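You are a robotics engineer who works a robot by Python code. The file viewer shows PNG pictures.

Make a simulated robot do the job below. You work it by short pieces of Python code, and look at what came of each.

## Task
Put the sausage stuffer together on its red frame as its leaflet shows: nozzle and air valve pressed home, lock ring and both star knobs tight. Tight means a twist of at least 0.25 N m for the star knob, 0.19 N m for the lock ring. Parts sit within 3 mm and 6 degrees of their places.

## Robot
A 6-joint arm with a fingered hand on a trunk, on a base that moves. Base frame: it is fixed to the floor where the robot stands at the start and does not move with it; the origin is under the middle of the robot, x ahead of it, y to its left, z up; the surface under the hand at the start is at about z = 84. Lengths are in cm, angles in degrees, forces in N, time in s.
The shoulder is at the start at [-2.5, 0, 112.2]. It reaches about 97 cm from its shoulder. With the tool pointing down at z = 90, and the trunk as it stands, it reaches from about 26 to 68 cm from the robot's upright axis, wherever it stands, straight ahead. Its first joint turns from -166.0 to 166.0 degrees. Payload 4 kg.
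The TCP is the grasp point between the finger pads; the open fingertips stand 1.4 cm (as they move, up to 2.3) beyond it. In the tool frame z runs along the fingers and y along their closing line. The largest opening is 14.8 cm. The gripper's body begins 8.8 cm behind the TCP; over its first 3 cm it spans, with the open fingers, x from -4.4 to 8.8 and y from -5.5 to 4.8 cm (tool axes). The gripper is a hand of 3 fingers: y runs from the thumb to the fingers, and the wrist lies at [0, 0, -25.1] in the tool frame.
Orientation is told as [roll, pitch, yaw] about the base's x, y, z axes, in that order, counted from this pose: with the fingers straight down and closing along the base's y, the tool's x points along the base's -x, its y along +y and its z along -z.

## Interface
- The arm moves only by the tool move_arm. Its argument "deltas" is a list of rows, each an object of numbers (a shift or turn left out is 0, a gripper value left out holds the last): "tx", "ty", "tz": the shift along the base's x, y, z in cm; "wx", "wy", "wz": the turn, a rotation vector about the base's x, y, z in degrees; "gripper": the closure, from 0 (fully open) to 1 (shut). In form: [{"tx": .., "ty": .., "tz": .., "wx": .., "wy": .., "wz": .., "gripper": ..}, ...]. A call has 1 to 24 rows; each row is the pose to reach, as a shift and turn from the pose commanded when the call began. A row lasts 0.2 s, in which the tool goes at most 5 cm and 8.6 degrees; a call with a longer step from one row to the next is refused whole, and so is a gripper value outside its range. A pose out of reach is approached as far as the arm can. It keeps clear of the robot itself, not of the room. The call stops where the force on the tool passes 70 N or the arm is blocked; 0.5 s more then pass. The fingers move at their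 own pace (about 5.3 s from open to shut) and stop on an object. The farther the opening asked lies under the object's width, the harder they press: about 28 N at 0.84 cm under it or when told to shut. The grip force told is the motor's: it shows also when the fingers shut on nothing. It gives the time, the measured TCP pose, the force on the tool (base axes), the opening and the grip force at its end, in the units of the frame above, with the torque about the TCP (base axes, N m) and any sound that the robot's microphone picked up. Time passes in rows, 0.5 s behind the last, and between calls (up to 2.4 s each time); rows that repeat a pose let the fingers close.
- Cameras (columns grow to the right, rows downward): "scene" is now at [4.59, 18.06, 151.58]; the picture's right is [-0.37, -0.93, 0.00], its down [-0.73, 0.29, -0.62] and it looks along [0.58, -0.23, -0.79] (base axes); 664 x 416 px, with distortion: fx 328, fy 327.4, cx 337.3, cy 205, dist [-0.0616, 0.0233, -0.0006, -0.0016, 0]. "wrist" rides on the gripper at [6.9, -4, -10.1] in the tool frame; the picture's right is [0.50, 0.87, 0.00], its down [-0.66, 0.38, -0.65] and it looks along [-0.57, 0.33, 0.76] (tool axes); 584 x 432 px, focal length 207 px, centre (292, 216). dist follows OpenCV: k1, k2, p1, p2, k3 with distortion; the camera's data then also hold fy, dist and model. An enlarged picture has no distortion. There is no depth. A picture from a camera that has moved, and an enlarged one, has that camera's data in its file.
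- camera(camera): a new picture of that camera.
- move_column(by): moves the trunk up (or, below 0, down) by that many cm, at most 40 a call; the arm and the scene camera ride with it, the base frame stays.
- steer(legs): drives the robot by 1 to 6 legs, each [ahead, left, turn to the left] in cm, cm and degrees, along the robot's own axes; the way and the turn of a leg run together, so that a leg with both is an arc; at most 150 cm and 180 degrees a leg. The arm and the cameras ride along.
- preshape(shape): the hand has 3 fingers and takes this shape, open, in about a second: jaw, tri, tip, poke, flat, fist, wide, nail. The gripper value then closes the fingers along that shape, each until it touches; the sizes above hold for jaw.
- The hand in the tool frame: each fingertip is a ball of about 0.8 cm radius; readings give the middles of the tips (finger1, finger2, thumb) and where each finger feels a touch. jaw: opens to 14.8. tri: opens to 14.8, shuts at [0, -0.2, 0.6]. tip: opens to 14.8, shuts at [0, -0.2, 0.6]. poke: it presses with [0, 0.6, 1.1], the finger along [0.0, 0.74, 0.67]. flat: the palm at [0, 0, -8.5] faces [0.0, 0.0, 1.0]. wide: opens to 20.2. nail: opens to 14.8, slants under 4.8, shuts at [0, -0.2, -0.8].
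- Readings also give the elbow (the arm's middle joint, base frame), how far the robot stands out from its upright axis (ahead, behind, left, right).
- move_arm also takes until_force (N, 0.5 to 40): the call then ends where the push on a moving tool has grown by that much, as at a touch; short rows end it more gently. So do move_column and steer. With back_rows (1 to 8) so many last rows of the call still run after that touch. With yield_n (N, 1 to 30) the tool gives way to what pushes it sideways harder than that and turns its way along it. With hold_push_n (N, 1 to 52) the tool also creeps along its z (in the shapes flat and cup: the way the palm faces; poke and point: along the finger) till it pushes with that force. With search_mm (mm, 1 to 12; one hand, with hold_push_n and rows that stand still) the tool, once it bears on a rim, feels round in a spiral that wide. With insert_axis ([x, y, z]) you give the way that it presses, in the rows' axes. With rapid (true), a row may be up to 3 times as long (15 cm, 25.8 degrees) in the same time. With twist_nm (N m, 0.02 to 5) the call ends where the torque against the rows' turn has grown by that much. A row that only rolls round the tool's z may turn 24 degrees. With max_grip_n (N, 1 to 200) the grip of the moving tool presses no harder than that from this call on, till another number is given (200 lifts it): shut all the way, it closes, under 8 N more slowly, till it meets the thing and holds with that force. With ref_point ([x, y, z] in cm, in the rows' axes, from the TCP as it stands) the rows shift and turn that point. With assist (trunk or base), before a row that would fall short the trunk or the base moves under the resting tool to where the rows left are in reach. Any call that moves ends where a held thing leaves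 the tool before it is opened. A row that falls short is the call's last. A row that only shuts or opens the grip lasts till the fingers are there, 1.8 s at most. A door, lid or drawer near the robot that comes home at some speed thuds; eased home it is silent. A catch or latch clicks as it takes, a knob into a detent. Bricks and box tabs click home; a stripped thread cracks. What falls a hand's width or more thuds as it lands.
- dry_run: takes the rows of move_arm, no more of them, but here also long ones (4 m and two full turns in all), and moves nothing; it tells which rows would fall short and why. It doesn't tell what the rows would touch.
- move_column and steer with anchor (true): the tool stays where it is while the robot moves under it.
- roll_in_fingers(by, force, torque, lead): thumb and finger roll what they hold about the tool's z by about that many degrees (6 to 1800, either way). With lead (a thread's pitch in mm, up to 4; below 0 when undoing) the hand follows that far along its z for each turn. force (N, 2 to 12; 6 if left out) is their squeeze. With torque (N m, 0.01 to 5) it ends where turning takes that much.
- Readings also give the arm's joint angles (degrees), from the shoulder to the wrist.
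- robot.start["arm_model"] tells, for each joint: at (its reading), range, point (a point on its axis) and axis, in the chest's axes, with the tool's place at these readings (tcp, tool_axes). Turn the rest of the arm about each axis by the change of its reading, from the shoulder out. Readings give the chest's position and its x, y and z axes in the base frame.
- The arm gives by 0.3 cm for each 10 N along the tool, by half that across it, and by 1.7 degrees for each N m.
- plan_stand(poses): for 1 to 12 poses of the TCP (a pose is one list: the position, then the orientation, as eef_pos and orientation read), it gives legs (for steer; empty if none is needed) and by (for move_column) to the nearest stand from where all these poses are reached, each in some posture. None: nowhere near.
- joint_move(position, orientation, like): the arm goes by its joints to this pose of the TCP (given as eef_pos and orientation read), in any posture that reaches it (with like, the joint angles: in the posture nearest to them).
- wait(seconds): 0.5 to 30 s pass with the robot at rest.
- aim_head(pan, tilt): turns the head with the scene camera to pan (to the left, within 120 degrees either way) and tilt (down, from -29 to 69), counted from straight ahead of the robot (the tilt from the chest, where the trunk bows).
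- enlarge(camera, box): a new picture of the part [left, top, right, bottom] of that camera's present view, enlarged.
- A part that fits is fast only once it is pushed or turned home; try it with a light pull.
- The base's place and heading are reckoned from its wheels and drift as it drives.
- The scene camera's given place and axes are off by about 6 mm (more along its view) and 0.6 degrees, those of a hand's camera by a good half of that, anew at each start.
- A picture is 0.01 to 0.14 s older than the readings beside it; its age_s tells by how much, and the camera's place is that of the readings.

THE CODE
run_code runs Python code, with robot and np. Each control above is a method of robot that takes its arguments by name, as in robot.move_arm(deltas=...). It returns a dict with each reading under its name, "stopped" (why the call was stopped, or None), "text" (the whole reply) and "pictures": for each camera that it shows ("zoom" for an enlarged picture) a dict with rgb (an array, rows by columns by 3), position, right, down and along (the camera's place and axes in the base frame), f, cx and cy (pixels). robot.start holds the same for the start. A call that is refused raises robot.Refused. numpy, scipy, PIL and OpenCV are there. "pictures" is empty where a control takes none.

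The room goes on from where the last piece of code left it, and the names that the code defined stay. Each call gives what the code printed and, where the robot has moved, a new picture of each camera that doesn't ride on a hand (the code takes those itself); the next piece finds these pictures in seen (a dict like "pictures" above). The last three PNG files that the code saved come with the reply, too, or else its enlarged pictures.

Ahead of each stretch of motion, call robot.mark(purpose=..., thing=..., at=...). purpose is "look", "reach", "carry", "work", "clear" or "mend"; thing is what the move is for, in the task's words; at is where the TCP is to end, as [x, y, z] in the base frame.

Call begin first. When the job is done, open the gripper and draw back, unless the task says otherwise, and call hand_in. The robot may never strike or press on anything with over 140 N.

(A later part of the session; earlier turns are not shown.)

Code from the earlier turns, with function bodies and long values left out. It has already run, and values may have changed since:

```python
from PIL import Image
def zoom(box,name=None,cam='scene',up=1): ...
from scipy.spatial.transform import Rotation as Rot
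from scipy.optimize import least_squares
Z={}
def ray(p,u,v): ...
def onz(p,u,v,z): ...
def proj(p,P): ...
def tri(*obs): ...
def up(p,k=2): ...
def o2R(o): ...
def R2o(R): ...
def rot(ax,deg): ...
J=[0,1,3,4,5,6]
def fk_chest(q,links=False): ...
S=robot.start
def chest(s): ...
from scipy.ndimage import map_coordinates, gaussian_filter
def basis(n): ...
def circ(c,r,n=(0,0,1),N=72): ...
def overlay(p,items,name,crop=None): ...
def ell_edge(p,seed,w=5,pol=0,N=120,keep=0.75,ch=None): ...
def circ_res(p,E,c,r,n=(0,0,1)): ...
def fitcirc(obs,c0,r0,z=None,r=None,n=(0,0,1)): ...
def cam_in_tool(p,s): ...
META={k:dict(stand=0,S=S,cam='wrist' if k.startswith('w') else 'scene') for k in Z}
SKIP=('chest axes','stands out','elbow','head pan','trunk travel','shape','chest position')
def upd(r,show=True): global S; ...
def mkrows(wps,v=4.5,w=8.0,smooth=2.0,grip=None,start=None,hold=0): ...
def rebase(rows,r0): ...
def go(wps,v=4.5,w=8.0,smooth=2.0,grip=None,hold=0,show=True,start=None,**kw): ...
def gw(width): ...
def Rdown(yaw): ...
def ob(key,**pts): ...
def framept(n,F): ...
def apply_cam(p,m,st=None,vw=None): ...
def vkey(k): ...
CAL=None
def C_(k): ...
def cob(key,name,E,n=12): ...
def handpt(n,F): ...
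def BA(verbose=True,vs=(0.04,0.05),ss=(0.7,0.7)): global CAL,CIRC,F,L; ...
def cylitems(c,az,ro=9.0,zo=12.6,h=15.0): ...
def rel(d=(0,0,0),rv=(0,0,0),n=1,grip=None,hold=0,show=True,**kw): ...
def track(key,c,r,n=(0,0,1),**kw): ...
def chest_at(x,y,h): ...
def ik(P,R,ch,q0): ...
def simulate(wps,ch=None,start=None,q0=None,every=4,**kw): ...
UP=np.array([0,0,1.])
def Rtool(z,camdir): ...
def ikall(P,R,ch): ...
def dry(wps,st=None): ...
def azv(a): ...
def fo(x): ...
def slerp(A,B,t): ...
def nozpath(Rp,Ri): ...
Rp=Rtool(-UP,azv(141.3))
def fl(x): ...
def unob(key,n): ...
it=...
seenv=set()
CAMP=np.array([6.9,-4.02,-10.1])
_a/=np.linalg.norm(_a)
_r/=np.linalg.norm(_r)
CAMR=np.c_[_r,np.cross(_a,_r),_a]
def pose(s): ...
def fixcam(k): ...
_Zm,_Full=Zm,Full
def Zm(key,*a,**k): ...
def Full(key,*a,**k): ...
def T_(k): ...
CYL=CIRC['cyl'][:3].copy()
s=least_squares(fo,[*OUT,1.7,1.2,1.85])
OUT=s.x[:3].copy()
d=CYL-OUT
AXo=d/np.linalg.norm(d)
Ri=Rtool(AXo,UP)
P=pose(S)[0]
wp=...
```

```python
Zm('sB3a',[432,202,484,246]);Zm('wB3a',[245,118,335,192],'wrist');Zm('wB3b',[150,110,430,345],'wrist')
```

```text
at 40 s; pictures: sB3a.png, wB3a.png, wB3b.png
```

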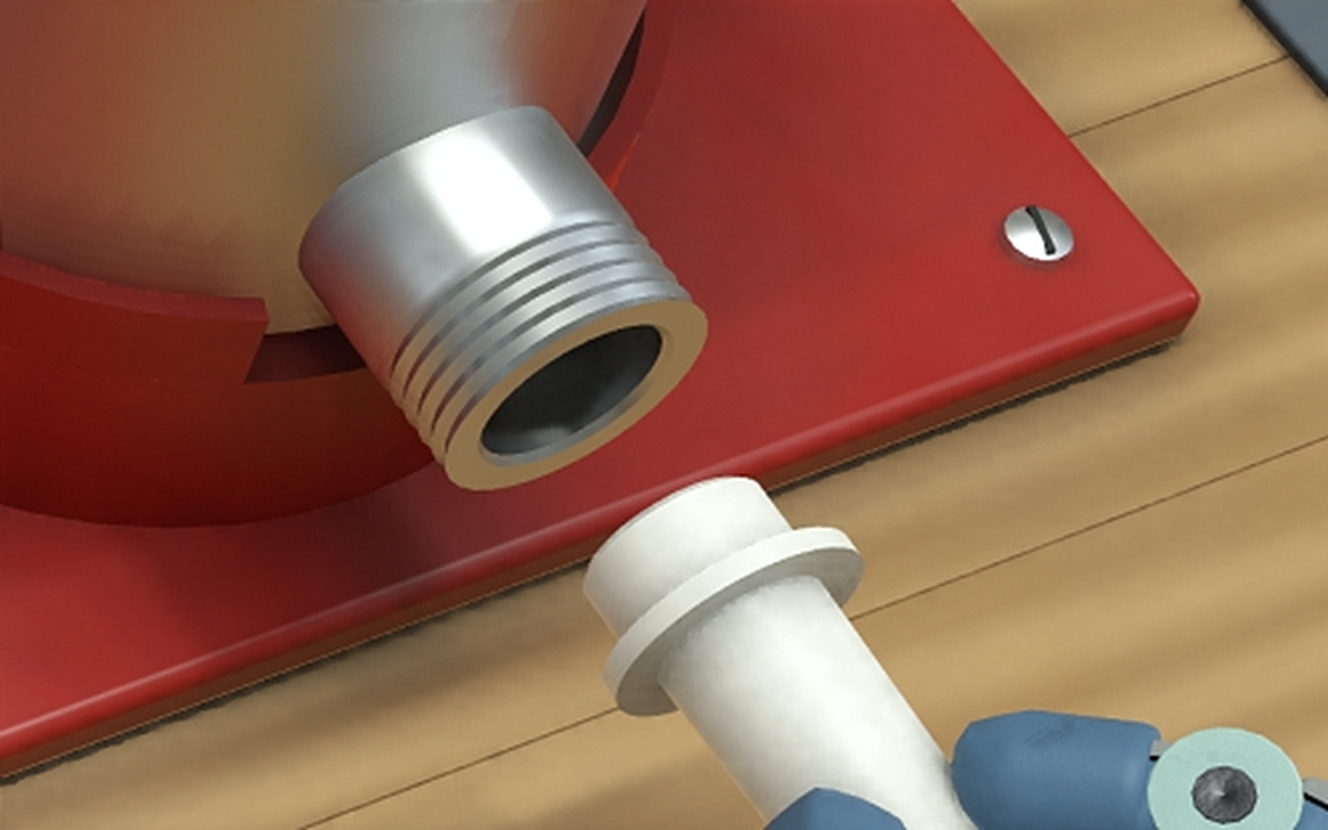

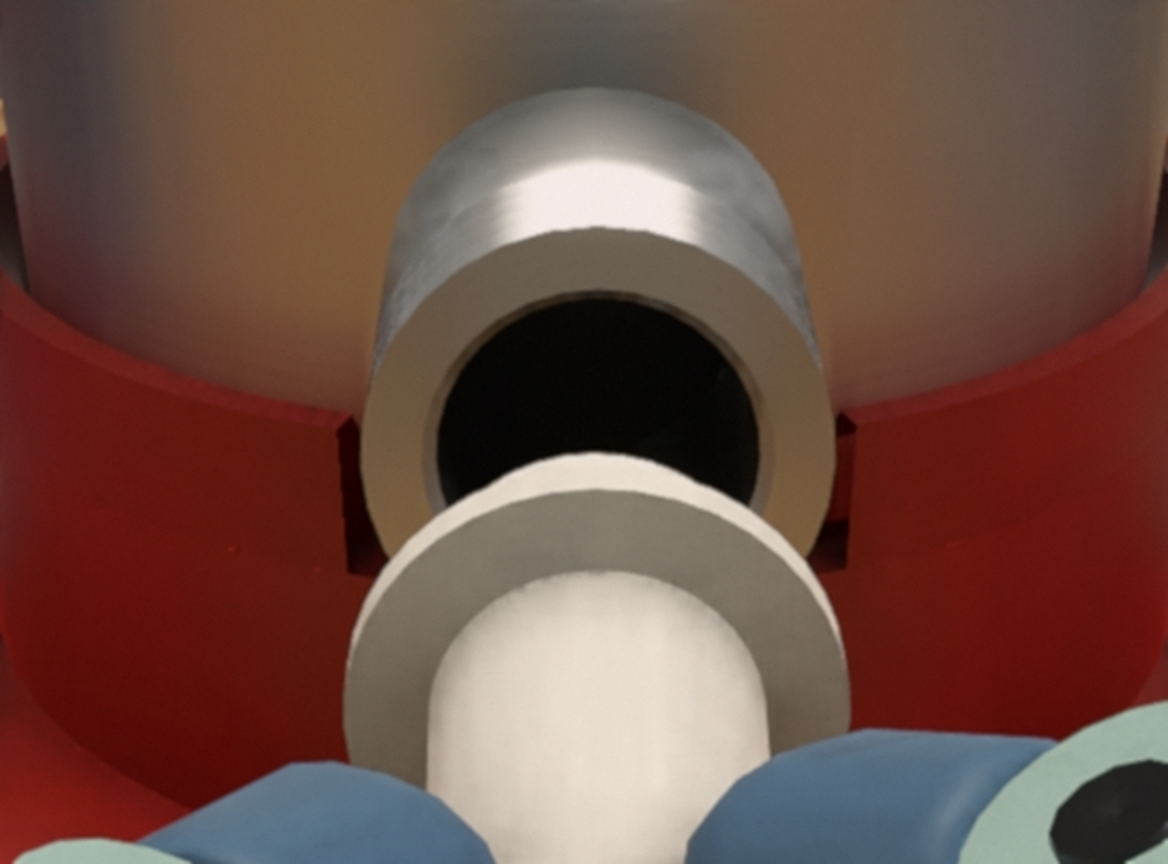

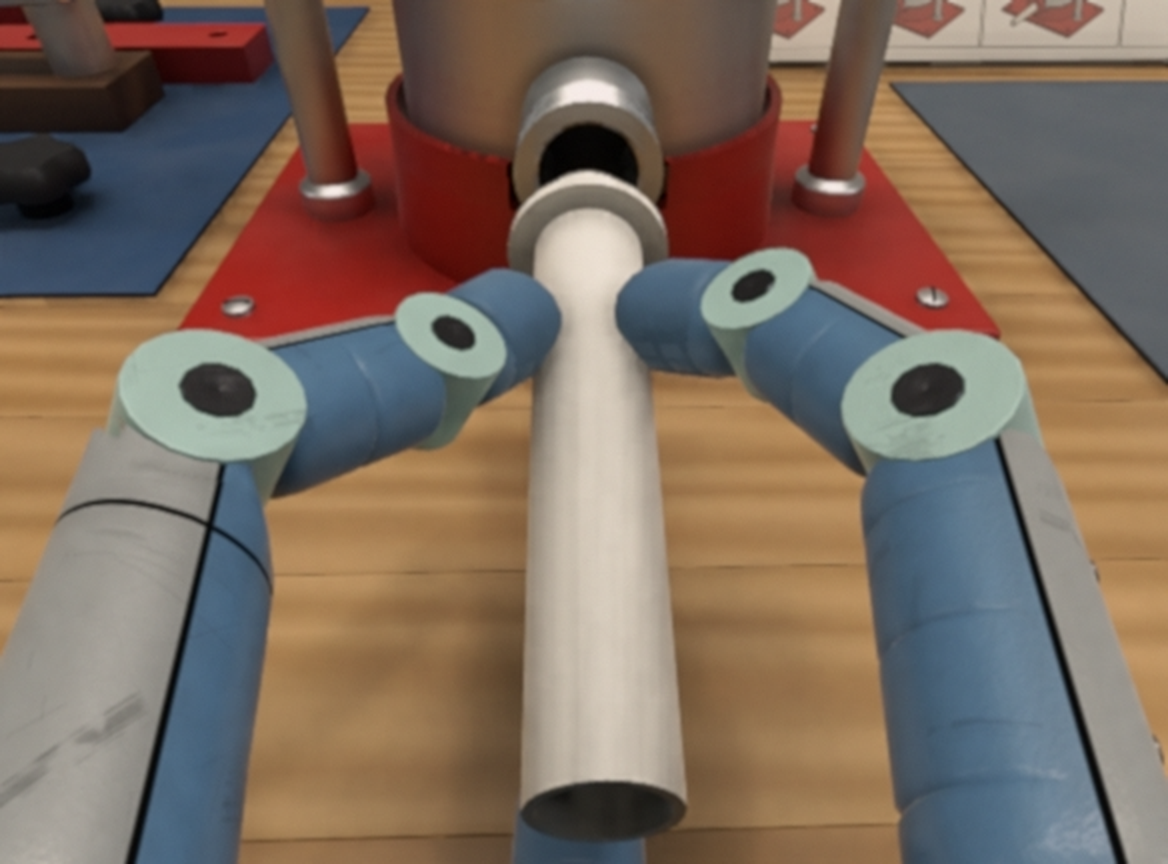

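```python
ob('wB3b',sFL=(238,305),sFR=(932,296),m_bFR=(156,292),m_gBL=(888,83),m_bBR=(369,8))
ob('wB3',m_gFL=(1079,622),crank=(142,122))
ob('sB3',sFL=(110,454),sFR=(575,282),m_gFL=(924,514),valve=(1305,99))
BA(vs=(0.07,0.06))
Eow=np.array([(361,462),(376,375),(430,295),(520,240),(600,227),(690,244),(775,302),(822,378),(835,455),(810,550),(385,555)],float)
Eos=np.array([(445,470),(470,408),(540,345),(620,305),(675,298),(708,325),(680,385),(610,440),(530,481),(478,490)],float)
Efw=np.array([(343,720),(365,632),(425,555),(510,505),(600,489),(690,505),(775,556),(833,635),(851,712)],float)
Efs=np.array([(616,698),(645,645),(720,588),(790,555),(838,546),(863,562),(846,600),(640,715)],float)
Etw=np.array([(521,810),(550,789),(604,781),(660,789),(688,808),(660,832),(604,841),(550,834)],float)
Ets=np.array([(644,684),(660,669),(680,659),(690,660),(677,675),(656,685)],float)
def refine(key,pts,c,r,n,w=4,pol=0):
    p=Z[key];g=gaussian_filter(p['rgb'].astype(float),(1.2,1.2,0));E=proj(C_(key),circ(c,r,n,720));out=[]
    for q in pts:
        i=np.argmin(np.linalg.norm(E-q,axis=1));t=E[(i+1)%720]-E[i-1];nn=np.array([t[1],-t[0]])/np.linalg.norm(t)
        s=np.arange(-w,w+.01,.25);X=q-0.5+s[:,None]*nn
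        v=np.array([map_coordinates(g[...,j],[X[:,1],X[:,0]],order=3) for j in range(3)]);dv=np.linalg.norm(np.gradient(v,axis=1),axis=0)
        k=dv.argmax();out.append(X[k]+0.5 if 0<k<len(s)-1 else q)
    return np.array(out)
def fit2(obs,c0,r0,n=(0,0,1),w=3,**kw):
    x,e=fitcirc([(C_(k),np.array(E,float)) for k,E in obs],c0,r0,n=n,**kw)
    return fitcirc([(C_(k),refine(k,np.array(E,float),x[:3],x[3],n,w)) for k,E in obs],x[:3],x[3],n=n,**kw)
P,R=pose(S)
xo,e=fit2([('wB3a',Eow),('sB3a',Eos)],OUT,1.8,AXo);print('outlet',xo,e)
n=AXo
for it in range(2):
    xf,e1=fit2([('wB3a',Efw),('sB3a',Efs)],P+3.5*AXo,1.65,n)
    xt,e2=fit2([('wB3b',Etw),('sB3',Ets)],P-7*AXo,.85,n)
    n=xf[:3]-xt[:3];ln=np.linalg.norm(n);n/=ln
print('flange',xf,e1,'tip',xt,e2,ln)
LFo=np.cross(UP,AXo);Bo=np.c_[AXo,LFo,UP]
print('dir',Bo.T@n,'flange-out',Bo.T@(xf[:3]-xo[:3]),'spigot end',Bo.T@(xf[:3]+1.4*n-xo[:3]),'in tool',R.T@(xf[:3]-P),R.T@(xt[:3]-P),'tcp',Bo.T@(P-xo[:3]))
d=CIRC['cyl'][:3]-xo[:3];print(np.degrees(np.arctan2(d[1],d[0])),d)
```

```text
rms 0.95 [('sA1_hand', 'Ht2p', [3.7, -0.7]), ('w00', 'Ht3p', [4.4, 0.1]), ('wA3', 'hL', [1.1, 4.2]), ('w_valve', 'valve', [-1.0, 5.8])]
{'x': 65.18, 'y': 15.38, 'yaw': -8.94, 'zm': 84.23, 'a': 6.79, 'b': 10.8, 'zs': 85.19, 'd': 9.2, 'zt': 110.1, 'zh': 106.53, 'r2': 6.65, 'z2': -4.77, 'w2': 0.91, 'r3': 7.82, 'z3': -1.57, 'w3': 0.84}
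sd {'x': 0.06, 'y': 0.05, 'yaw': 0.07, 'zm': 0.07, 'zt': 0.07}
scene [ 0.322 -0.386  0.063 -0.353  0.609  0.659] [0.061 0.066 0.123 0.043 0.045 0.046]
wrist [ 0.188 -0.315  0.153  0.09   0.196  0.058] [0.014 0.048 0.07  0.036 0.04  0.041]
{0: array([ 0.198, -0.335, -0.076]), 1: array([ 0.046, -0.427, -0.005])}
{'barC': [86.8, 40.95, 86.34], 'barL': [88.18, 50.0, 86.32], 'barR': [85.41, 31.85, 86.35], 'blkFL': [79.8, 50.88, 86.59], 'blkFR': [77.32, 35.19, 86.43], 'crank': [81.3, 44.39, 96.07], 'knob1': [69.77, 35.98, 86.39], 'knob2': [92.82, 38.45, 86.16], 'leafBR': [75.6, -33.53, 86.13], 'noz': [81.84, 47.59, 97.51], 'pin': [48.74, -15.49, 88.11], 'ring': [96.46, 47.22, 86.45], 'rod': [48.07, -12.07, 106.77], 'valve': [47.01, -27.03, 86.68]} {'cyl': array([ 65.106,  15.249, 103.006,   5.831]), 'cyl0': array([ 63.553, -21.293,  99.336,   5.815]), 'cyl1': array([ 65.129,  15.361, 107.264,   5.819])}
outlet [56.148 16.837 90.407  1.822] 0.012562778450421419
flange [52.62  17.483 90.267  1.656] 0.010886583547423223 tip [42.05  19.231 90.059  0.837] 0.007575412360257994 10.715452202970535
dir [1.    0.016 0.019] flange-out [-3.587  0.003 -0.141] spigot end [-2.187  0.026 -0.114] in tool [0.036 0.206 3.986] [-0.045  0.448 -6.727] tcp [-7.573  0.197 -0.075]
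-10.050738600889767 [ 8.958 -1.588 12.598]
at 40 s; pictures: none, as the robot has not moved
```

```python
OUT=xo[:3].copy();d[2]=0;AXo=d/np.linalg.norm(d);LFo=np.cross(UP,AXo);Bo=np.c_[AXo,LFo,UP]
def row(d=(0,0,0),rv=(0,0,0),grip=None):
    r=dict(zip(('tx','ty','tz','wx','wy','wz'),[round(float(x),4) for x in list(d)+list(rv)]))
    if grip is not None: r['gripper']=float(grip)
    return r
def align(pt,n,target,axis):
    "turn and sideways shift of the TCP that put the held point on the target's axis"
    P,R=pose(S);rv=np.cross(n,axis);Rm=Rot.from_rotvec(rv).as_matrix()
    e=target-pt;gap=e@axis;e=e-gap*axis
    return pt+e+Rm@(P-pt)-P,np.degrees(rv),gap
dP,rv,gap=align(xf[:3]+1.4*n,n,OUT,AXo);print(dP,rv,gap)
P_pre=pose(S)[0]
robot.mark(purpose='work',thing='nozzle',at=(P_pre+dP+3.3*AXo).tolist())
rows=[row(dP*a+AXo*s,rv*a) for a,s in [(.5,.5),(1,1.1),(1,1.6),(1,1.9),(1,2.2),(1,2.5),(1,2.8),(1,3.1),(1,3.4),(1,3.7),(1,4.0)]]
r=upd(robot.move_arm(deltas=rows,until_force=14))
print(Bo.T@(pose(S)[0]-P_pre))
Zm('sB4a',[422,192,494,256]);
```

```text
[0.009 0.024 0.218] [ 0.194  1.093 -0.66 ] 2.187153948424344
t: 43.0 | eef_pos: [52.04, 17.82, 90.65] | orientation: [-88.2, 60.1, 80.5] | contact_force: [-4.3, 1.4, -2.1] | ft_torque: [0.02, 0.0, 0.07] | grip_width: 1.61 | finger_force: 28.1 | fingertips: [[1.34, 0.85, 0.52], [-1.36, 0.83, 0.43], [0.02, -1.16, 0.54]] | touch: [[0.93, 0.58, 0.51], [-0.88, 0.48, 0.45], [0.03, -0.85, 0.43]] | joint angles: [65.6, 64.4, 0.0, 140.9, 112.1, 107.5, -83.1] | joints allow a turn about the tool's z of: [250.0, -90.0] | robot x, y, heading: [26.31, 45.27, -8.3] | heard: snap | stops so far: 1 | stopped in row 11: the force on the tool changed by as much as was asked; the commanded pose now lies on the row's line, as far along as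 the tool got
[3.384 0.043 0.266]
at 43 s; pictures: scene, sB4a.png
```

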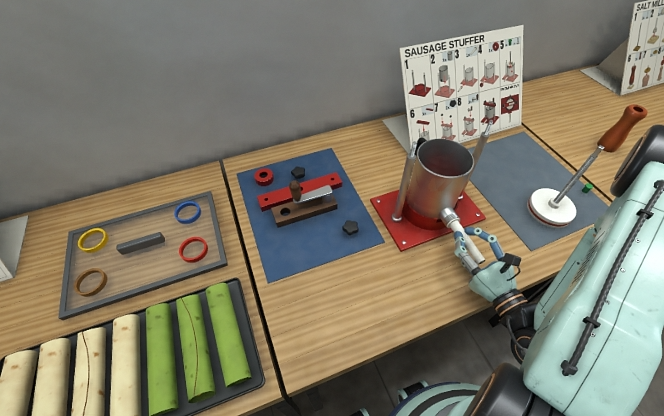

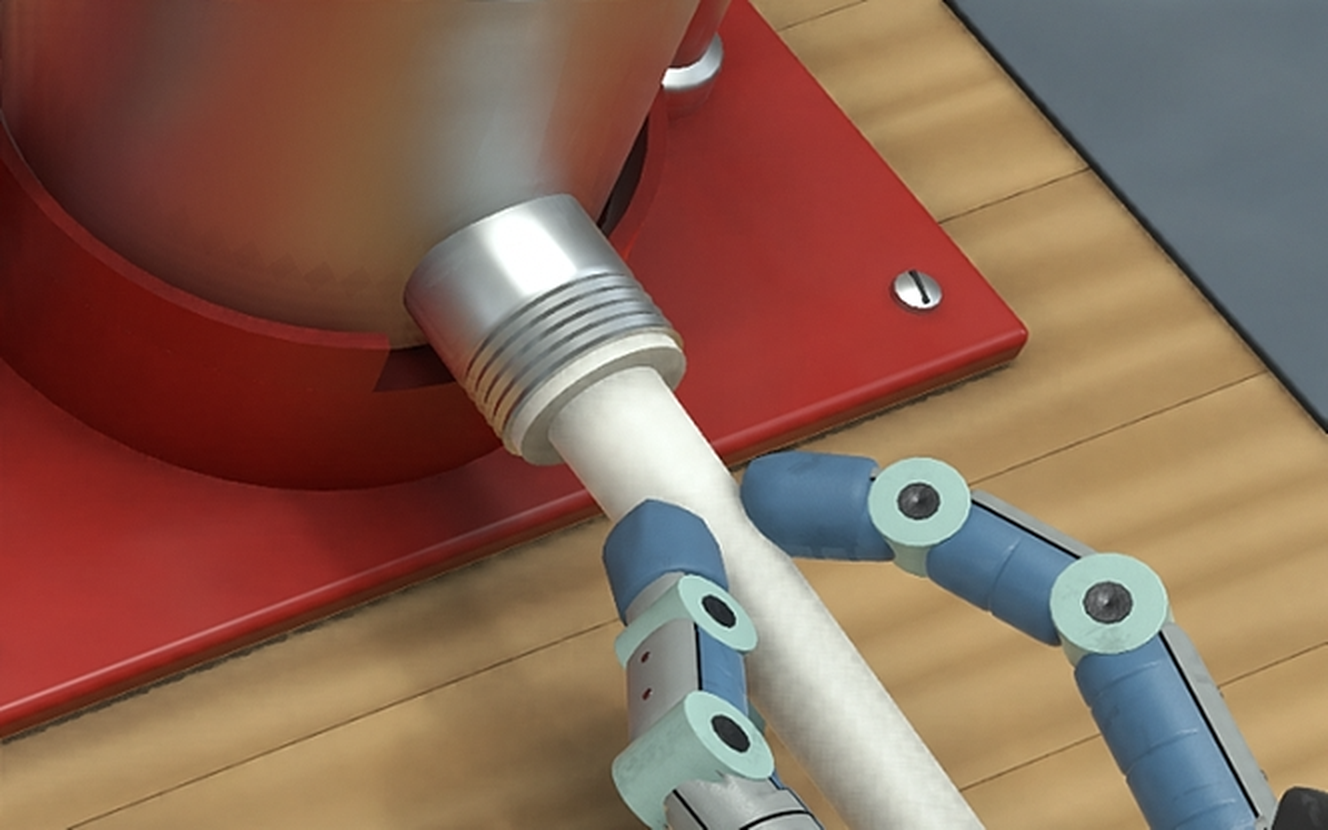

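```python
r=rel(-0.28*AXo,n=1,hold=2)
print(Bo.T@(pose(S)[0]-P_pre))
Zm('sB5a',[422,192,494,256]);
```

```text
t: 43.7 | eef_pos: [52.0, 17.74, 90.57] | orientation: [-88.3, 60.1, 80.5] | contact_force: [0.2, 1.2, -1.3] | mean force: [-0.66, 0.63, -0.98] | ft_torque: [0.01, 0.03, 0.0] | grip_width: 1.58 | finger_force: 28.3 | fingertips: [[1.34, 0.85, 0.52], [-1.36, 0.83, 0.43], [0.02, -1.16, 0.54]] | touch: [[0.93, 0.52, 0.41], [-0.89, 0.65, 0.52], [0.0, -0.84, 0.46]] | joint angles: [65.8, 64.4, 0.0, 140.7, 111.8, 107.4, -83.1] | joints allow a turn about the tool's z of: [250.0, -90.0] | robot x, y, heading: [26.31, 45.27, -8.3] | stops so far: 1
[ 3.375 -0.043  0.223]
at 44 s; pictures: scene, sB5a.png
```

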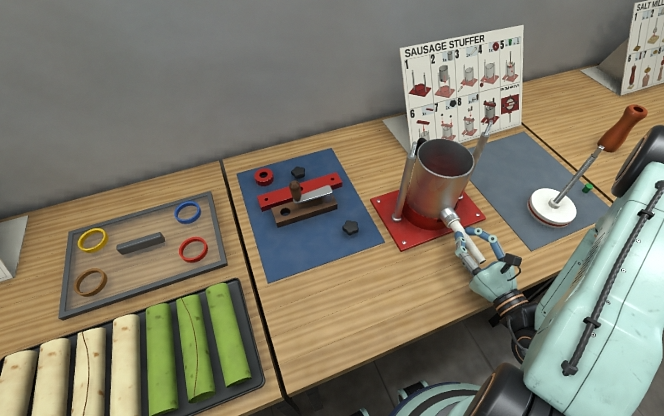

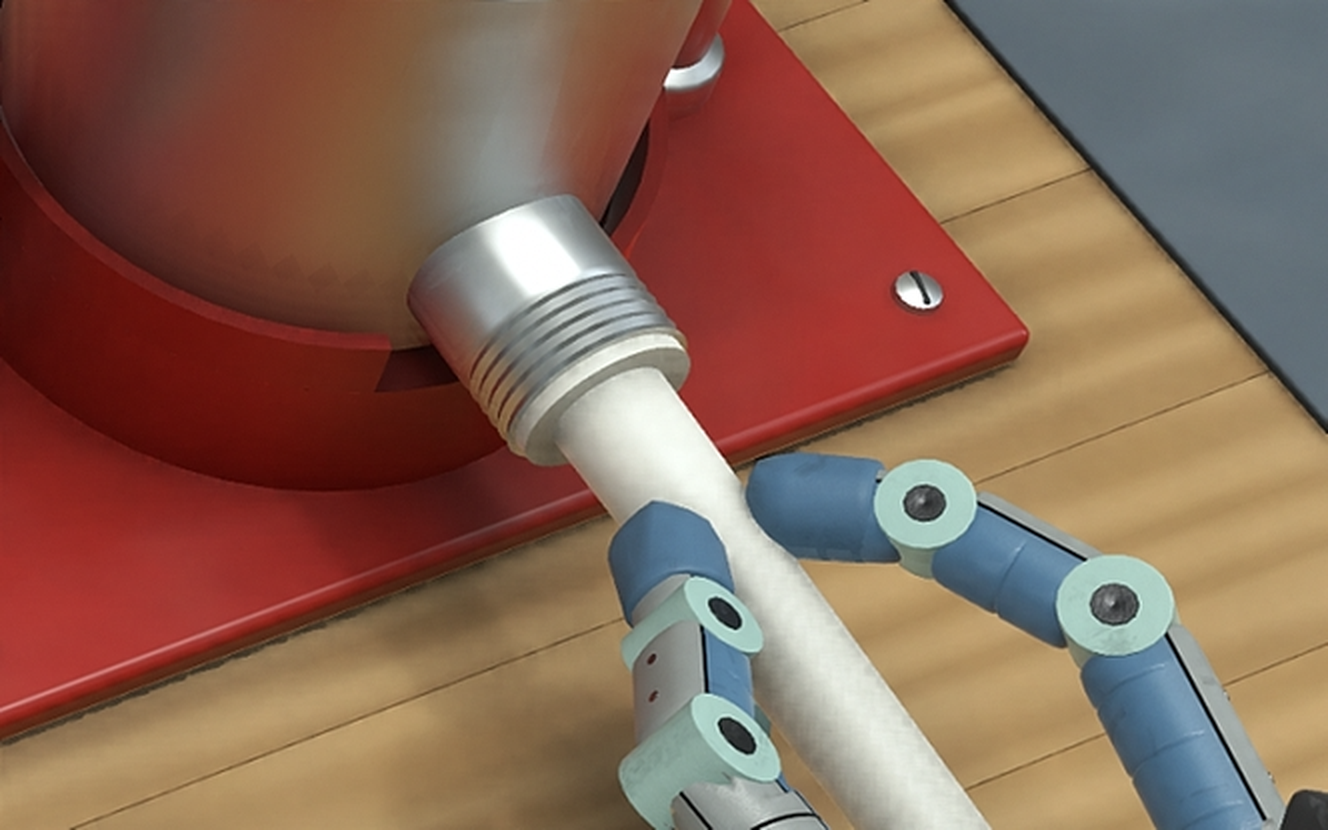

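```python
r=rel(-0.3*AXo,n=1,hold=2)
print(Bo.T@(pose(S)[0]-P_pre))
z=Zm('sB6a',[422,192,494,256],save=False);Image.fromarray(z['rgb'][150:600,300:1050]).save('a.png')
```

```text
t: 44.4 | eef_pos: [51.59, 17.81, 90.6] | orientation: [-88.2, 60.1, 80.5] | contact_force: [-0.6, -0.6, -2.1] | mean force: [1.84, 0.55, -0.85] | ft_torque: [0.0, 0.01, 0.0] | grip_width: 1.57 | finger_force: 27.7 | fingertips: [[1.34, 0.85, 0.52], [-1.36, 0.83, 0.43], [0.02, -1.16, 0.54]] | touch: [[0.97, 0.7, 0.44], [-0.92, 0.6, 0.51], [-0.01, -0.76, 0.45]] | joint angles: [66.7, 64.5, 0.0, 141.2, 111.0, 107.2, -83.7] | joints allow a turn about the tool's z of: [250.0, -80.0] | robot x, y, heading: [26.3, 45.27, -8.3] | heard: pop | stops so far: 1
[ 2.921 -0.018  0.269]
at 44 s; pictures: scene, a.png
```

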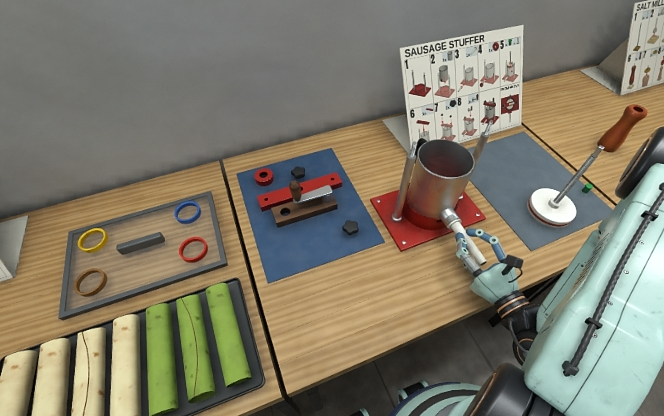

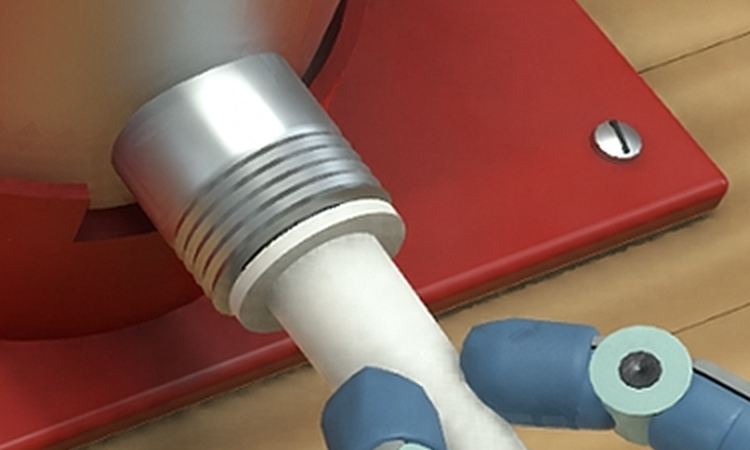

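```python
robot.mark(purpose='mend',thing='nozzle',at=(P_pre+dP+3.4*AXo).tolist())
r=rel(-1.5*AXo,n=2)
rows=[row(AXo*s) for s in [.5,.9,1.2,1.5,1.8,2.0,2.2,2.4,2.6,2.8,3.0,3.2]]
r=upd(robot.move_arm(deltas=rows,until_force=20))
print(Bo.T@(pose(S)[0]-P_pre))
z=Zm('sB7a',[422,192,494,256],save=False);Image.fromarray(z['rgb'][150:600,300:1050]).save('a.png')
```

```text
t: 45.3 | eef_pos: [50.09, 17.93, 90.57] | orientation: [-88.2, 60.1, 80.5] | contact_force: [-0.6, 0.0, 0.3] | ft_torque: [-0.02, 0.02, 0.0] | grip_width: 1.57 | finger_force: 27.2 | fingertips: [[1.34, 0.85, 0.52], [-1.36, 0.83, 0.43], [0.02, -1.16, 0.54]] | touch: [[0.88, 0.62, 0.45], [-0.88, 0.62, 0.54], [0.0, -0.81, 0.5]] | joint angles: [70.0, 65.1, 0.0, 141.5, 107.5, 106.2, -85.2] | joints allow a turn about the tool's z of: [250.0, -80.0] | robot x, y, heading: [26.3, 45.27, -8.3] | stops so far: 1
t: 48.1 | eef_pos: [52.21, 17.75, 90.57] | orientation: [-88.2, 60.1, 80.5] | contact_force: [-7.6, 1.7, -1.2] | ft_torque: [-0.01, 0.07, 0.02] | grip_width: 1.72 | finger_force: 28.0 | fingertips: [[1.35, 0.73, 0.47], [-1.36, 0.83, 0.43], [0.01, -1.24, 0.31]] | touch: [[0.8, 0.55, 0.51], [-0.9, 0.65, 0.46], [-0.01, -0.78, 0.49]] | joint angles: [65.5, 64.3, 0.0, 140.8, 112.2, 107.5, -83.0] | joints allow a turn about the tool's z of: [250.0, -90.0] | robot x, y, heading: [26.32, 45.27, -8.3] | heard: snap | stops so far: 1 | stopped in row 12: the force on the tool changed by as much as was asked; the commanded pose now lies on the row's line, as far along as the tool got
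[3.509 0.002 0.242]
at 48 s; pictures: scene, a.png
```

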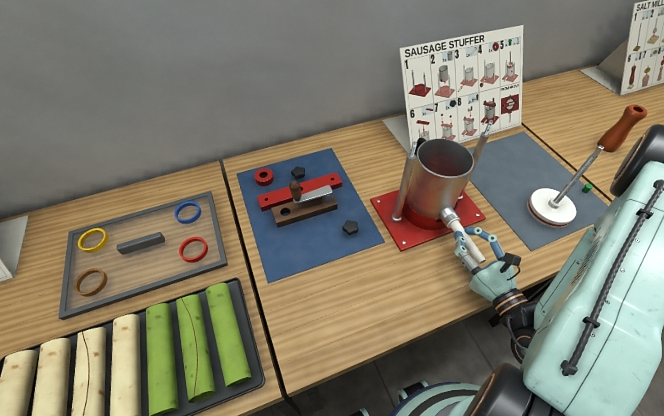

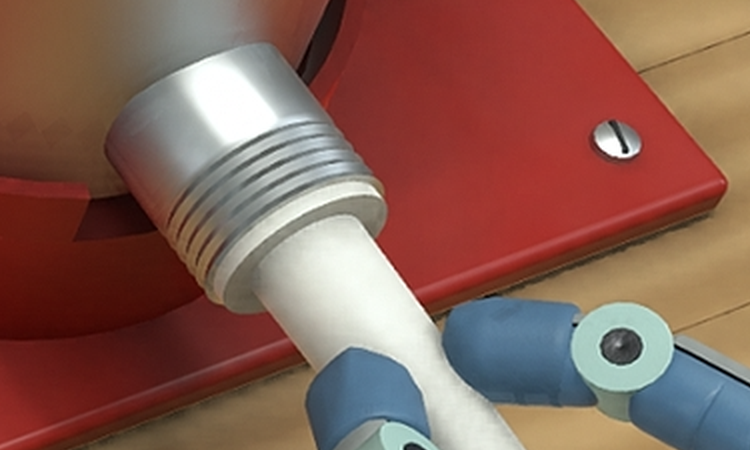

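```python
robot.mark(purpose='clear',thing='nozzle',at=(OUT-14*AXo).tolist())
r=upd(robot.move_arm(deltas=[row(-0.25*AXo),row(-0.25*AXo,grip=gw(4.0))]))
Zm('wB8',[200,130,380,380],'wrist',save=False);Zm('sB8',[425,190,525,290])
P,R=pose(S)
RG=L['ring'].copy()
Rr=rot([0,1,0],-5)@Rp
wp=[(OUT-14.5*AXo+0.1*UP,R),(OUT-14*AXo+5*UP+2*LFo,slerp(Rp,Ri,.75)),([52,30,99],slerp(Rp,Ri,.38)),([66,45,103],slerp(Rp,Ri,.12)),([88,47,102],Rr),(RG+[-0.4,0,5],Rr)]
simulate(wp,every=3);dry(wp+[(RG+[0,0,.2],Rr)])
```

```text
t: 49.3 | eef_pos: [52.19, 17.69, 90.59] | orientation: [-88.4, 60.0, 80.3] | contact_force: [0.8, 0.0, 0.0] | ft_torque: [-0.05, 0.02, -0.01] | grip_width: 3.97 | finger_force: 0.0 | fingertips: [[2.46, 1.39, 0.59], [-2.33, 1.44, 0.63], [0.0, -2.81, 0.61]] | joint angles: [65.6, 64.3, 0.0, 140.7, 112.1, 107.5, -83.0] | joints allow a turn about the tool's z of: [250.0, -90.0] | robot x, y, heading: [26.3, 45.27, -8.3] | stops so far: 1
0 [51.  17.9 90.6] [ 68.  65. 141. 109. 107. -84.] 0.0 wrist [26. 23. 91.] elbow [ 33.  11. 123.]
3 [42.2 19.6 91.2] [ 91.  66. 141.  86.  95. -91.] 0.0 wrist [17. 23. 92.] elbow [ 20.  10. 124.]
6 [42.5 20.7 94. ] [ 89.  52. 139.  75.  86. -92.] 0.0 wrist [18. 17. 98.] elbow [ 22.  13. 132.]
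9 [44.7 23.1 96.2] [ 81.  38. 140.  69.  78. -94.] 0.0 wrist [ 23.  14. 104.] elbow [ 27.  19. 139.]
12 [48.4 26.6 97.6] [ 68.  23. 141.  66.  69. -94.] 0.0 wrist [ 31.  15. 111.] elbow [ 32.  27. 144.]
15 [52.7 30.8 99.2] [ 50.  10. 140.  60.  57. -86.] 0.0 wrist [ 41.  19. 118.] elbow [ 34.  36. 147.]
18 [ 60.4  39.  101.4] [ 19.   1. 133.  43.  43. -57.] 0.0 wrist [ 54.  30. 124.] elbow [ 33.  43. 149.]
21 [ 70.1  45.4 102.8] [ -3.  10. 113.  14.  45. -25.] 0.0 wrist [ 67.  41. 127.] elbow [ 39.  44. 147.]
24 [ 83.4  46.6 102.2] [ -9.  29.  82.   1.  56. -19.] 0.0 wrist [ 81.  46. 127.] elbow [ 49.  45. 140.]
27 [93.4 47.1 95. ] [-10.  51.  53.  -2.  64. -19.] 0.0 wrist [ 91.  47. 120.] elbow [ 58.  46. 129.]
29 [96.1 47.2 91.4] [-10.  60.  40.  -2.  68. -19.] 0.0 wrist [ 94.  47. 116.] elbow [ 60.  46. 123.]
rows 30 worst 0.0 max dq 13.8
every row is in reach
fingertips at the last pose, as now bent (base frame): [[96.8, 50.1, 86.1], [98.5, 45.5, 86.2], [93.8, 46.3, 85.8]]
at 49 s; pictures: scene, sB8.png
```

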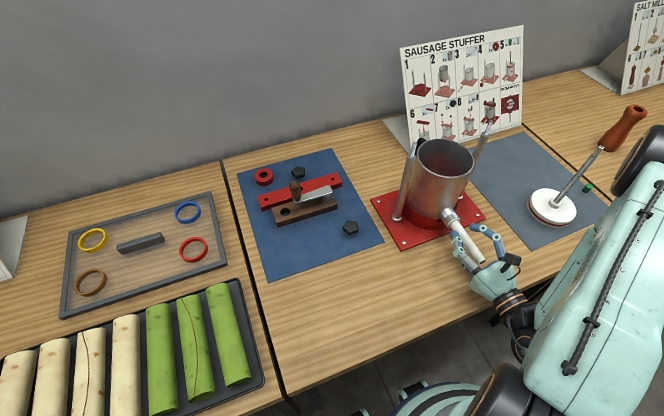

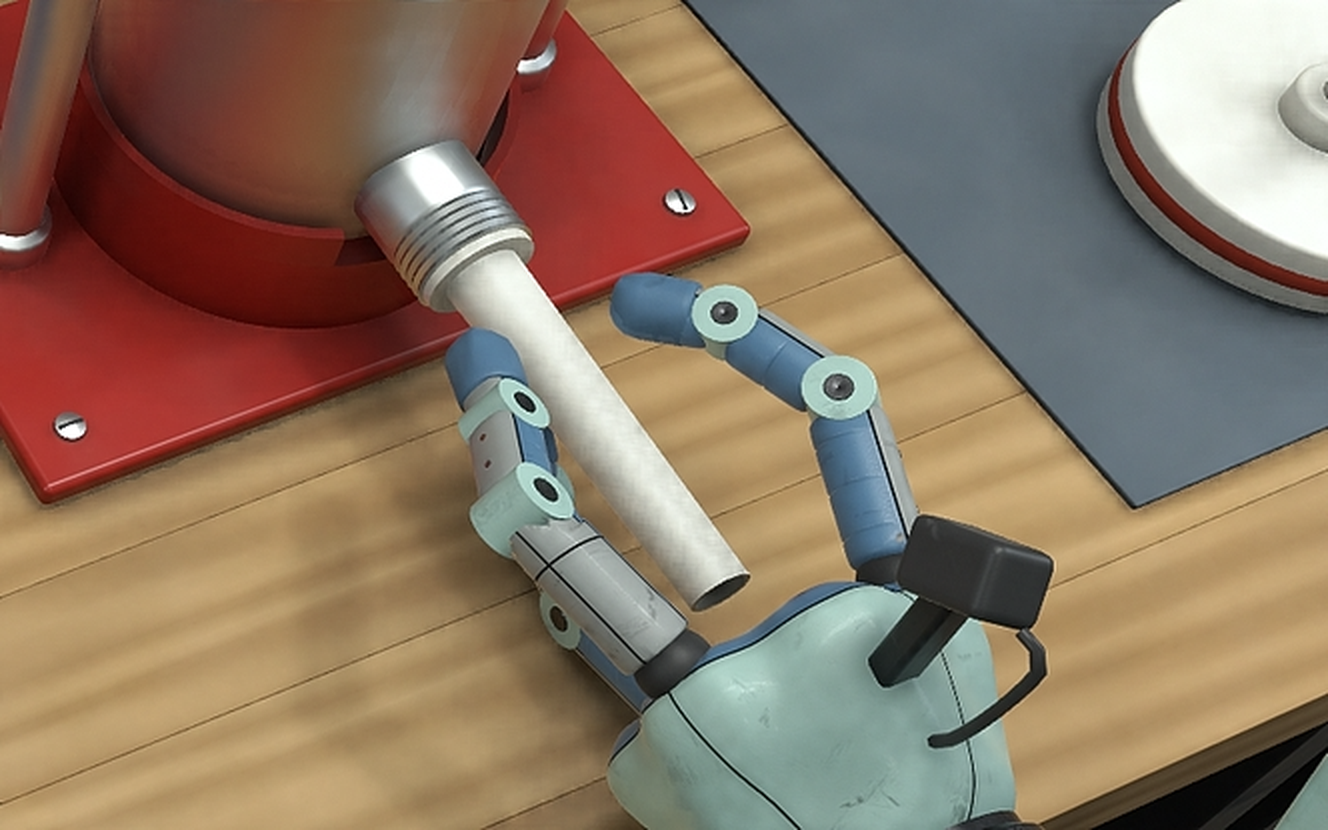

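```python
def fingermodel(width):
    r=width/2+0.8
    r2=np.interp(width,[0,1.6,4.5,7,11.4,14.8],[4.0,4.65,5.7,6.3,6.9,6.65]);z2=np.interp(width,[0,4.5,11.4,14.8],[-4.1,-4.35,-4.85,-4.77])
    r3=r+np.interp(width,[0,4.5,11.4,14.8],[1.55,1.4,.65,-.38]);z3=np.interp(width,[0,4.5,11.4,14.8],[-.95,-1.1,-1.5,-1.57])
    return [(3.7,-10,1.1),(r2,z2,1.1),(r3,z3,.9),(r,.6,.8)]
def handspheres(P,R,width):
    out=[]
    for az in (30,150,-90):
        fm=np.array(fingermodel(width))
        for a,b in zip(fm[:-1],fm[1:]):
            for t in (0.25,.5,.75,1):
                r,z,rad=a+(b-a)*t;out.append([*(azv(az)*r+[0,0,z]),rad])
    for az in range(0,360,30):
        out.append([*(azv(az)*3.7+[0,0,-10.5]),1.1]);out.append([*(azv(az)*3.5+[0,0,-12.6]),1.1])
    for s_ in (-1,1): out.append([*(azv(-30)*8.7+azv(60)*.8*s_+[0,0,-11]),1.7])
    out+=[[0,0,-15.5,3.8],[0,0,-19,4.2],[0,0,-25,6]]
    out=np.array(out);out[:,:3]=out[:,:3]@R.T+P;return out
def tableclear(P,R,width):
    s=handspheres(P,R,width);over=s[:,0]+s[:,3]>35.3+0.155*s[:,1]
    return round(float((s[over,2]-s[over,3]).min()-84.03),2)
def Rcone(a,th):
    return rot(AXo,a)@rot(LFo,th)@Rtool(AXo,rot(AXo,-60)@UP)
print(Rcone(0,30)@azv(30),[(a,tableclear(OUT,Rcone(a,30),6.3)) for a in range(-80,91,10)])
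for st in [(26.3,45.27,-8.3),(20,50,-8.3),(12,50,-8.3),(5,50,-8.3),(5,42,-8.3)]:
    ch=chest_at(*st);print(st);q=[60,50,0,120,100,80,0]
    for a in (70,40,10,-20,-40,-60):
        q,e=ik(OUT,Rcone(a,30),ch,q);print('   ',a,q[J].round(0),round(e,1))
```

```text
[ 0.492 -0.087  0.866] [(-80, -1.63), (-70, 0.15), (-60, 0.47), (-50, 0.94), (-40, 1.36), (-30, 1.83), (-20, 2.42), (-10, 3.0), (0, 3.57), (10, 3.0), (20, 2.42), (30, 1.83), (40, 1.36), (50, 0.94), (60, 0.47), (70, 0.15), (80, -0.02), (90, -0.03)]
(26.3, 45.27, -8.3)
    70 [ 65.  54. 122.  88.  87. -48.] 0.0
    40 [ 63.  45. 132.  98.  74. -75.] 0.0
    10 [  59.   38.  142.  118.   68. -110.] 0.0
    -20 [  51.   40.  147.  140.   75. -145.] 1.8
    -40 [  45.   48.  147.  155.   89. -167.] 3.3
    -60 [  40.   50.  147.  164.   97. -172.] 7.4
(20, 50, -8.3)
    70 [ 59.  56. 110.  94.  86. -37.] 0.0
    40 [ 57.  46. 120. 101.  72. -64.] 0.0
    10 [ 53.  39. 130. 120.  63. -99.] 0.0
    -20 [  45.   38.  138.  146.   67. -139.] 0.0
    -40 [  39.   42.  141.  162.   78. -162.] 0.0
    -60 [  39.   45.  140.  164.   85. -172.] 5.3
(12, 50, -8.3)
    70 [ 51.  56. 104. 101.  83. -31.] 0.0
    40 [ 48.  47. 113. 108.  68. -58.] 0.0
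    10 [ 43.  40. 122. 126.  57. -94.] 0.0
    -20 [  35.   38.  129.  154.   59. -135.] 0.0
    -40 [  33.   41.  131.  164.   67. -158.] 1.8
    -60 [  35.   45.  130.  164.   76. -172.] 5.7
(5, 50, -8.3)
    70 [ 44.  58.  96. 106.  79. -26.] 0.0
    40 [ 41.  49. 104. 111.  63. -53.] 0.0
    10 [ 36.  42. 113. 130.  51. -89.] 0.0
    -20 [  29.   40.  120.  160.   51. -134.] 0.0
    -40 [  29.   42.  121.  164.   58. -155.] 3.3
    -60 [  31.   46.  120.  164.   68. -172.] 6.8
(5, 42, -8.3)
    70 [ 38.  54. 109. 114.  80. -35.] 0.0
    40 [ 35.  45. 116. 122.  64. -62.] 0.0
    10 [ 28.  38. 123. 143.  53. -97.] 0.0
    -20 [  22.   38.  127.  164.   54. -135.] 1.9
    -40 [  25.   40.  128.  164.   62. -155.] 6.2
    -60 [  26.   44.  128.  164.   73. -172.] 9.7
at 49 s; pictures: none, as the robot has not moved
```

```python
def play(rows,show=True,**kw):
    while rows:
        m=len(rows) if len(rows)<=24 else int(np.ceil(len(rows)/np.ceil(len(rows)/24)))
        part,rest=rows[:m],rows[m:]
        r=upd(robot.move_arm(deltas=part,**kw),False)
        if r['stopped'] or not rest:
            upd(r,show or bool(r['stopped']));return r
        rows=rebase(rest,part[-1])
SKIP=SKIP+('joints allow','robot x','stops so far','orientation')
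wp=[(P-2*AXo+0.3*UP,R),(OUT-14.5*AXo+0.5*UP,R)]+wp[1:]
rows=mkrows(wp)
for rw in rows:
    if rw['tz']>3: rw['gripper']=gw(6.6)
r=play(rows[:7],False)
robot.mark(purpose='reach',thing='lock ring',at=(RG+[0,0,.2]).tolist())
if not r['stopped']: r=play(rebase(rows[7:],rows[6]))
Zm('wB9',[200,90,380,240],'wrist');Zm('sB9',[235,150,305,215])
```

```text
t: 56.1 | eef_pos: [96.0, 47.36, 91.51] | contact_force: [0.6, 0.3, 0.9] | ft_torque: [0.0, 0.04, 0.02] | grip_width: 6.47 | finger_force: 0.1 | fingertips: [[3.49, 1.99, 0.6], [-3.48, 1.98, 0.56], [-0.02, -4.1, 0.64]] | joint angles: [-10.2, 59.9, 0.0, 39.6, -1.9, 68.0, -18.6]
at 56 s; pictures: scene, wB9.png, sB9.png
```

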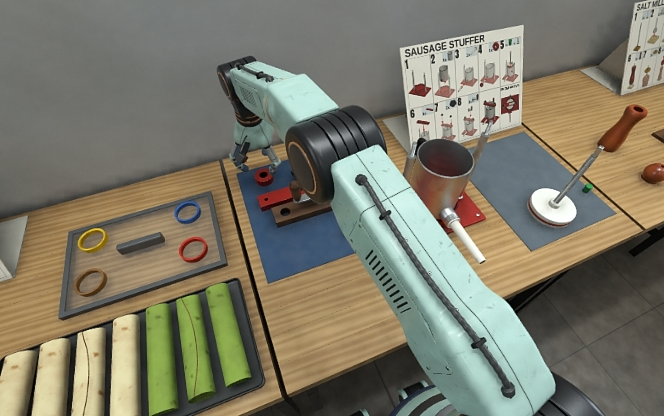

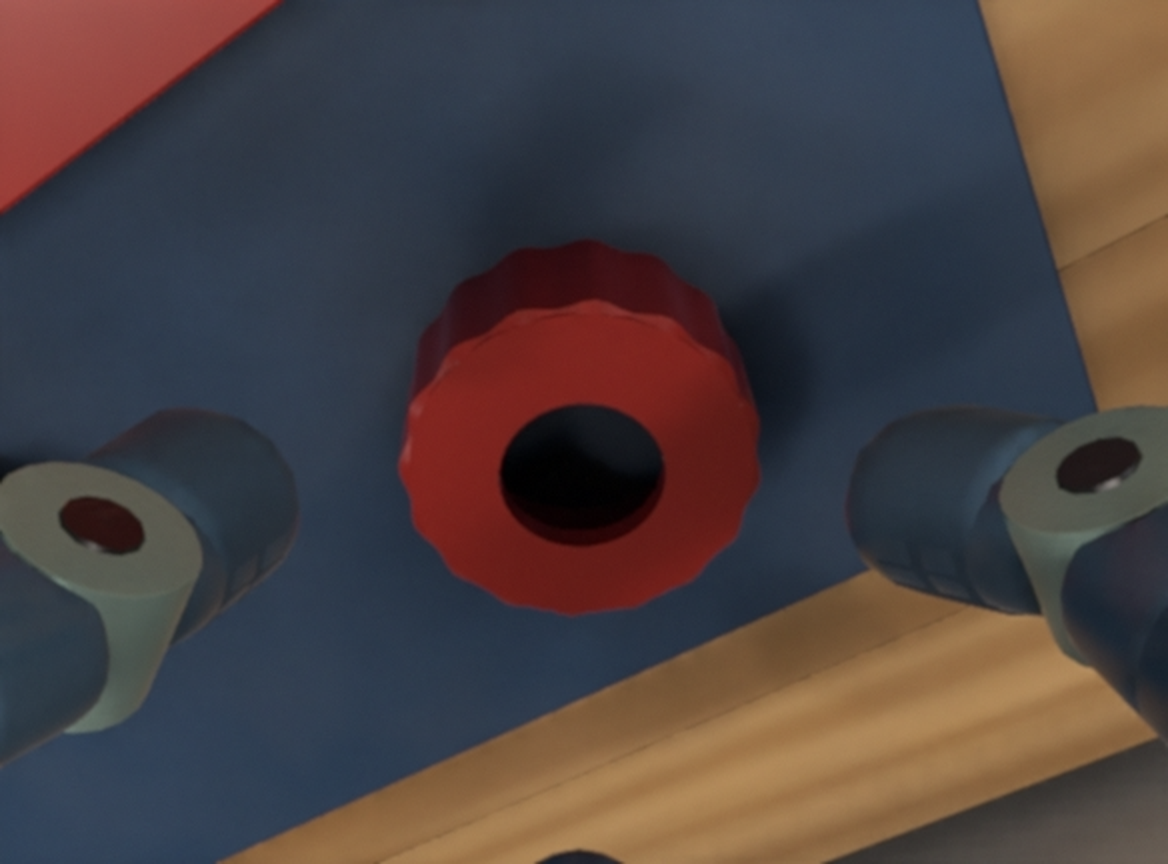

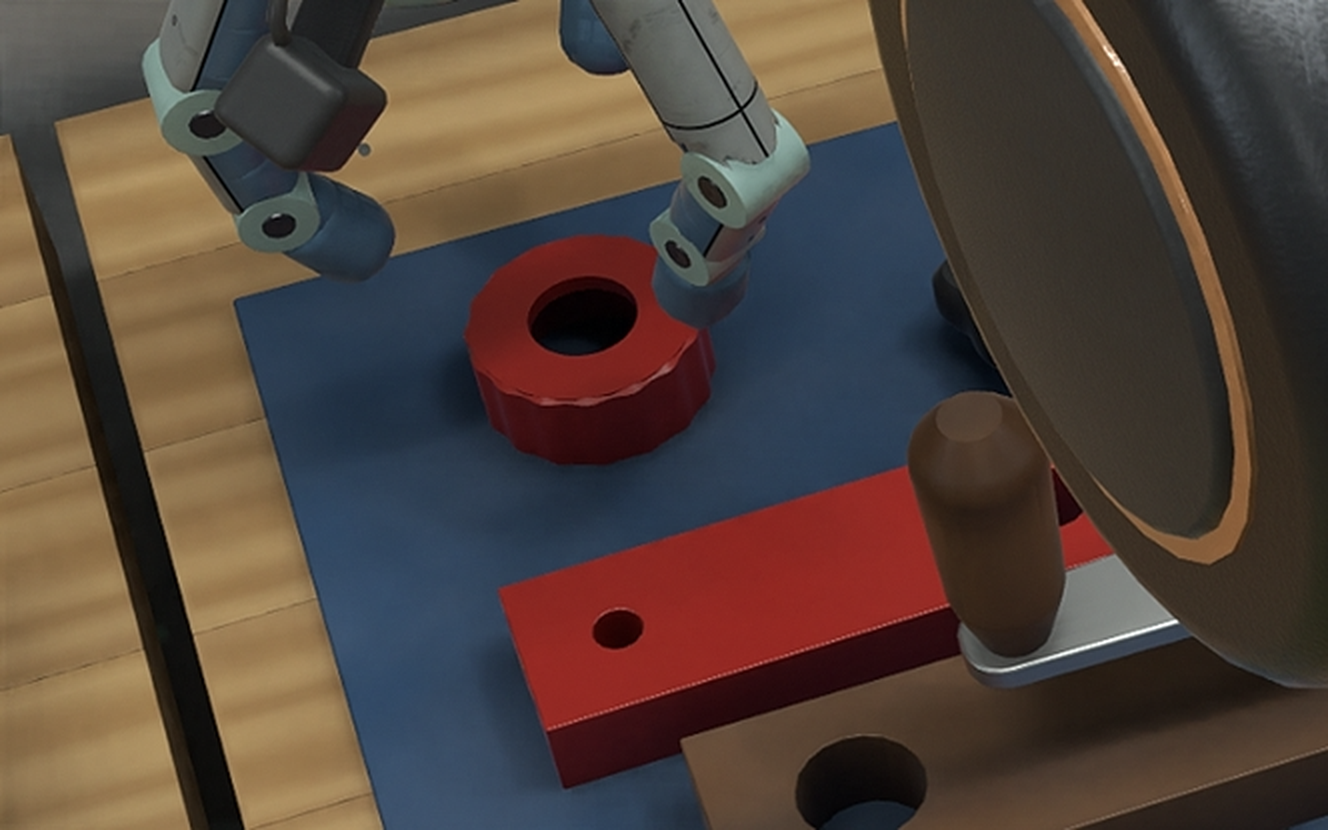

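```python
Erw=[(500,474),(523,424),(582,404),(641,424),(665,474),(640,526),(582,546),(524,526)]
Ers=[(528,321),(545,290),(585,276),(622,284),(638,308),(620,341),(580,355),(543,346)]
xr,e=fit2([('wB9',Erw),('sB9',Ers)],RG,1.15);print(xr,e,pose(S)[0])
RG=xr[:3].copy();RHOLE=xr[3]
Rr=rot([0,1,0],-3.5)@Rp
tgt=RG-0.45*UP-0.6*Rr[:,2]
r=go([(tgt,Rr)],v=2.5,grip=gw(5.9),show=False)
print(pose(S)[0]-tgt)
r=upd(robot.move_arm(deltas=[row(grip=gw(3.5))],max_grip_n=20))
Zm('wB10',[215,140,365,260],'wrist')
```

```text
[96.731 47.125 86.084  1.18 ] 0.003581730852876719 [96.008 47.319 91.484]
[-0.126 -0.106 -0.015]
t: 58.9 | eef_pos: [96.54, 47.04, 86.13] | contact_force: [-0.7, 0.0, -0.1] | mean force: [0.02, -0.17, 0.04] | ft_torque: [-0.02, 0.01, -0.01] | grip_width: 4.72 | finger_force: 19.7 | fingertips: [[2.55, 1.57, 0.52], [-2.54, 1.38, 0.49], [0.0, -2.97, 0.58]] | touch: [[2.14, 1.39, 0.45], [-2.21, 1.13, 0.53], [0.12, -2.62, 0.58]] | joint angles: [-9.6, 67.7, 0.0, 32.3, -1.0, 68.7, -19.9]
at 59 s; pictures: scene, wB10.png
```

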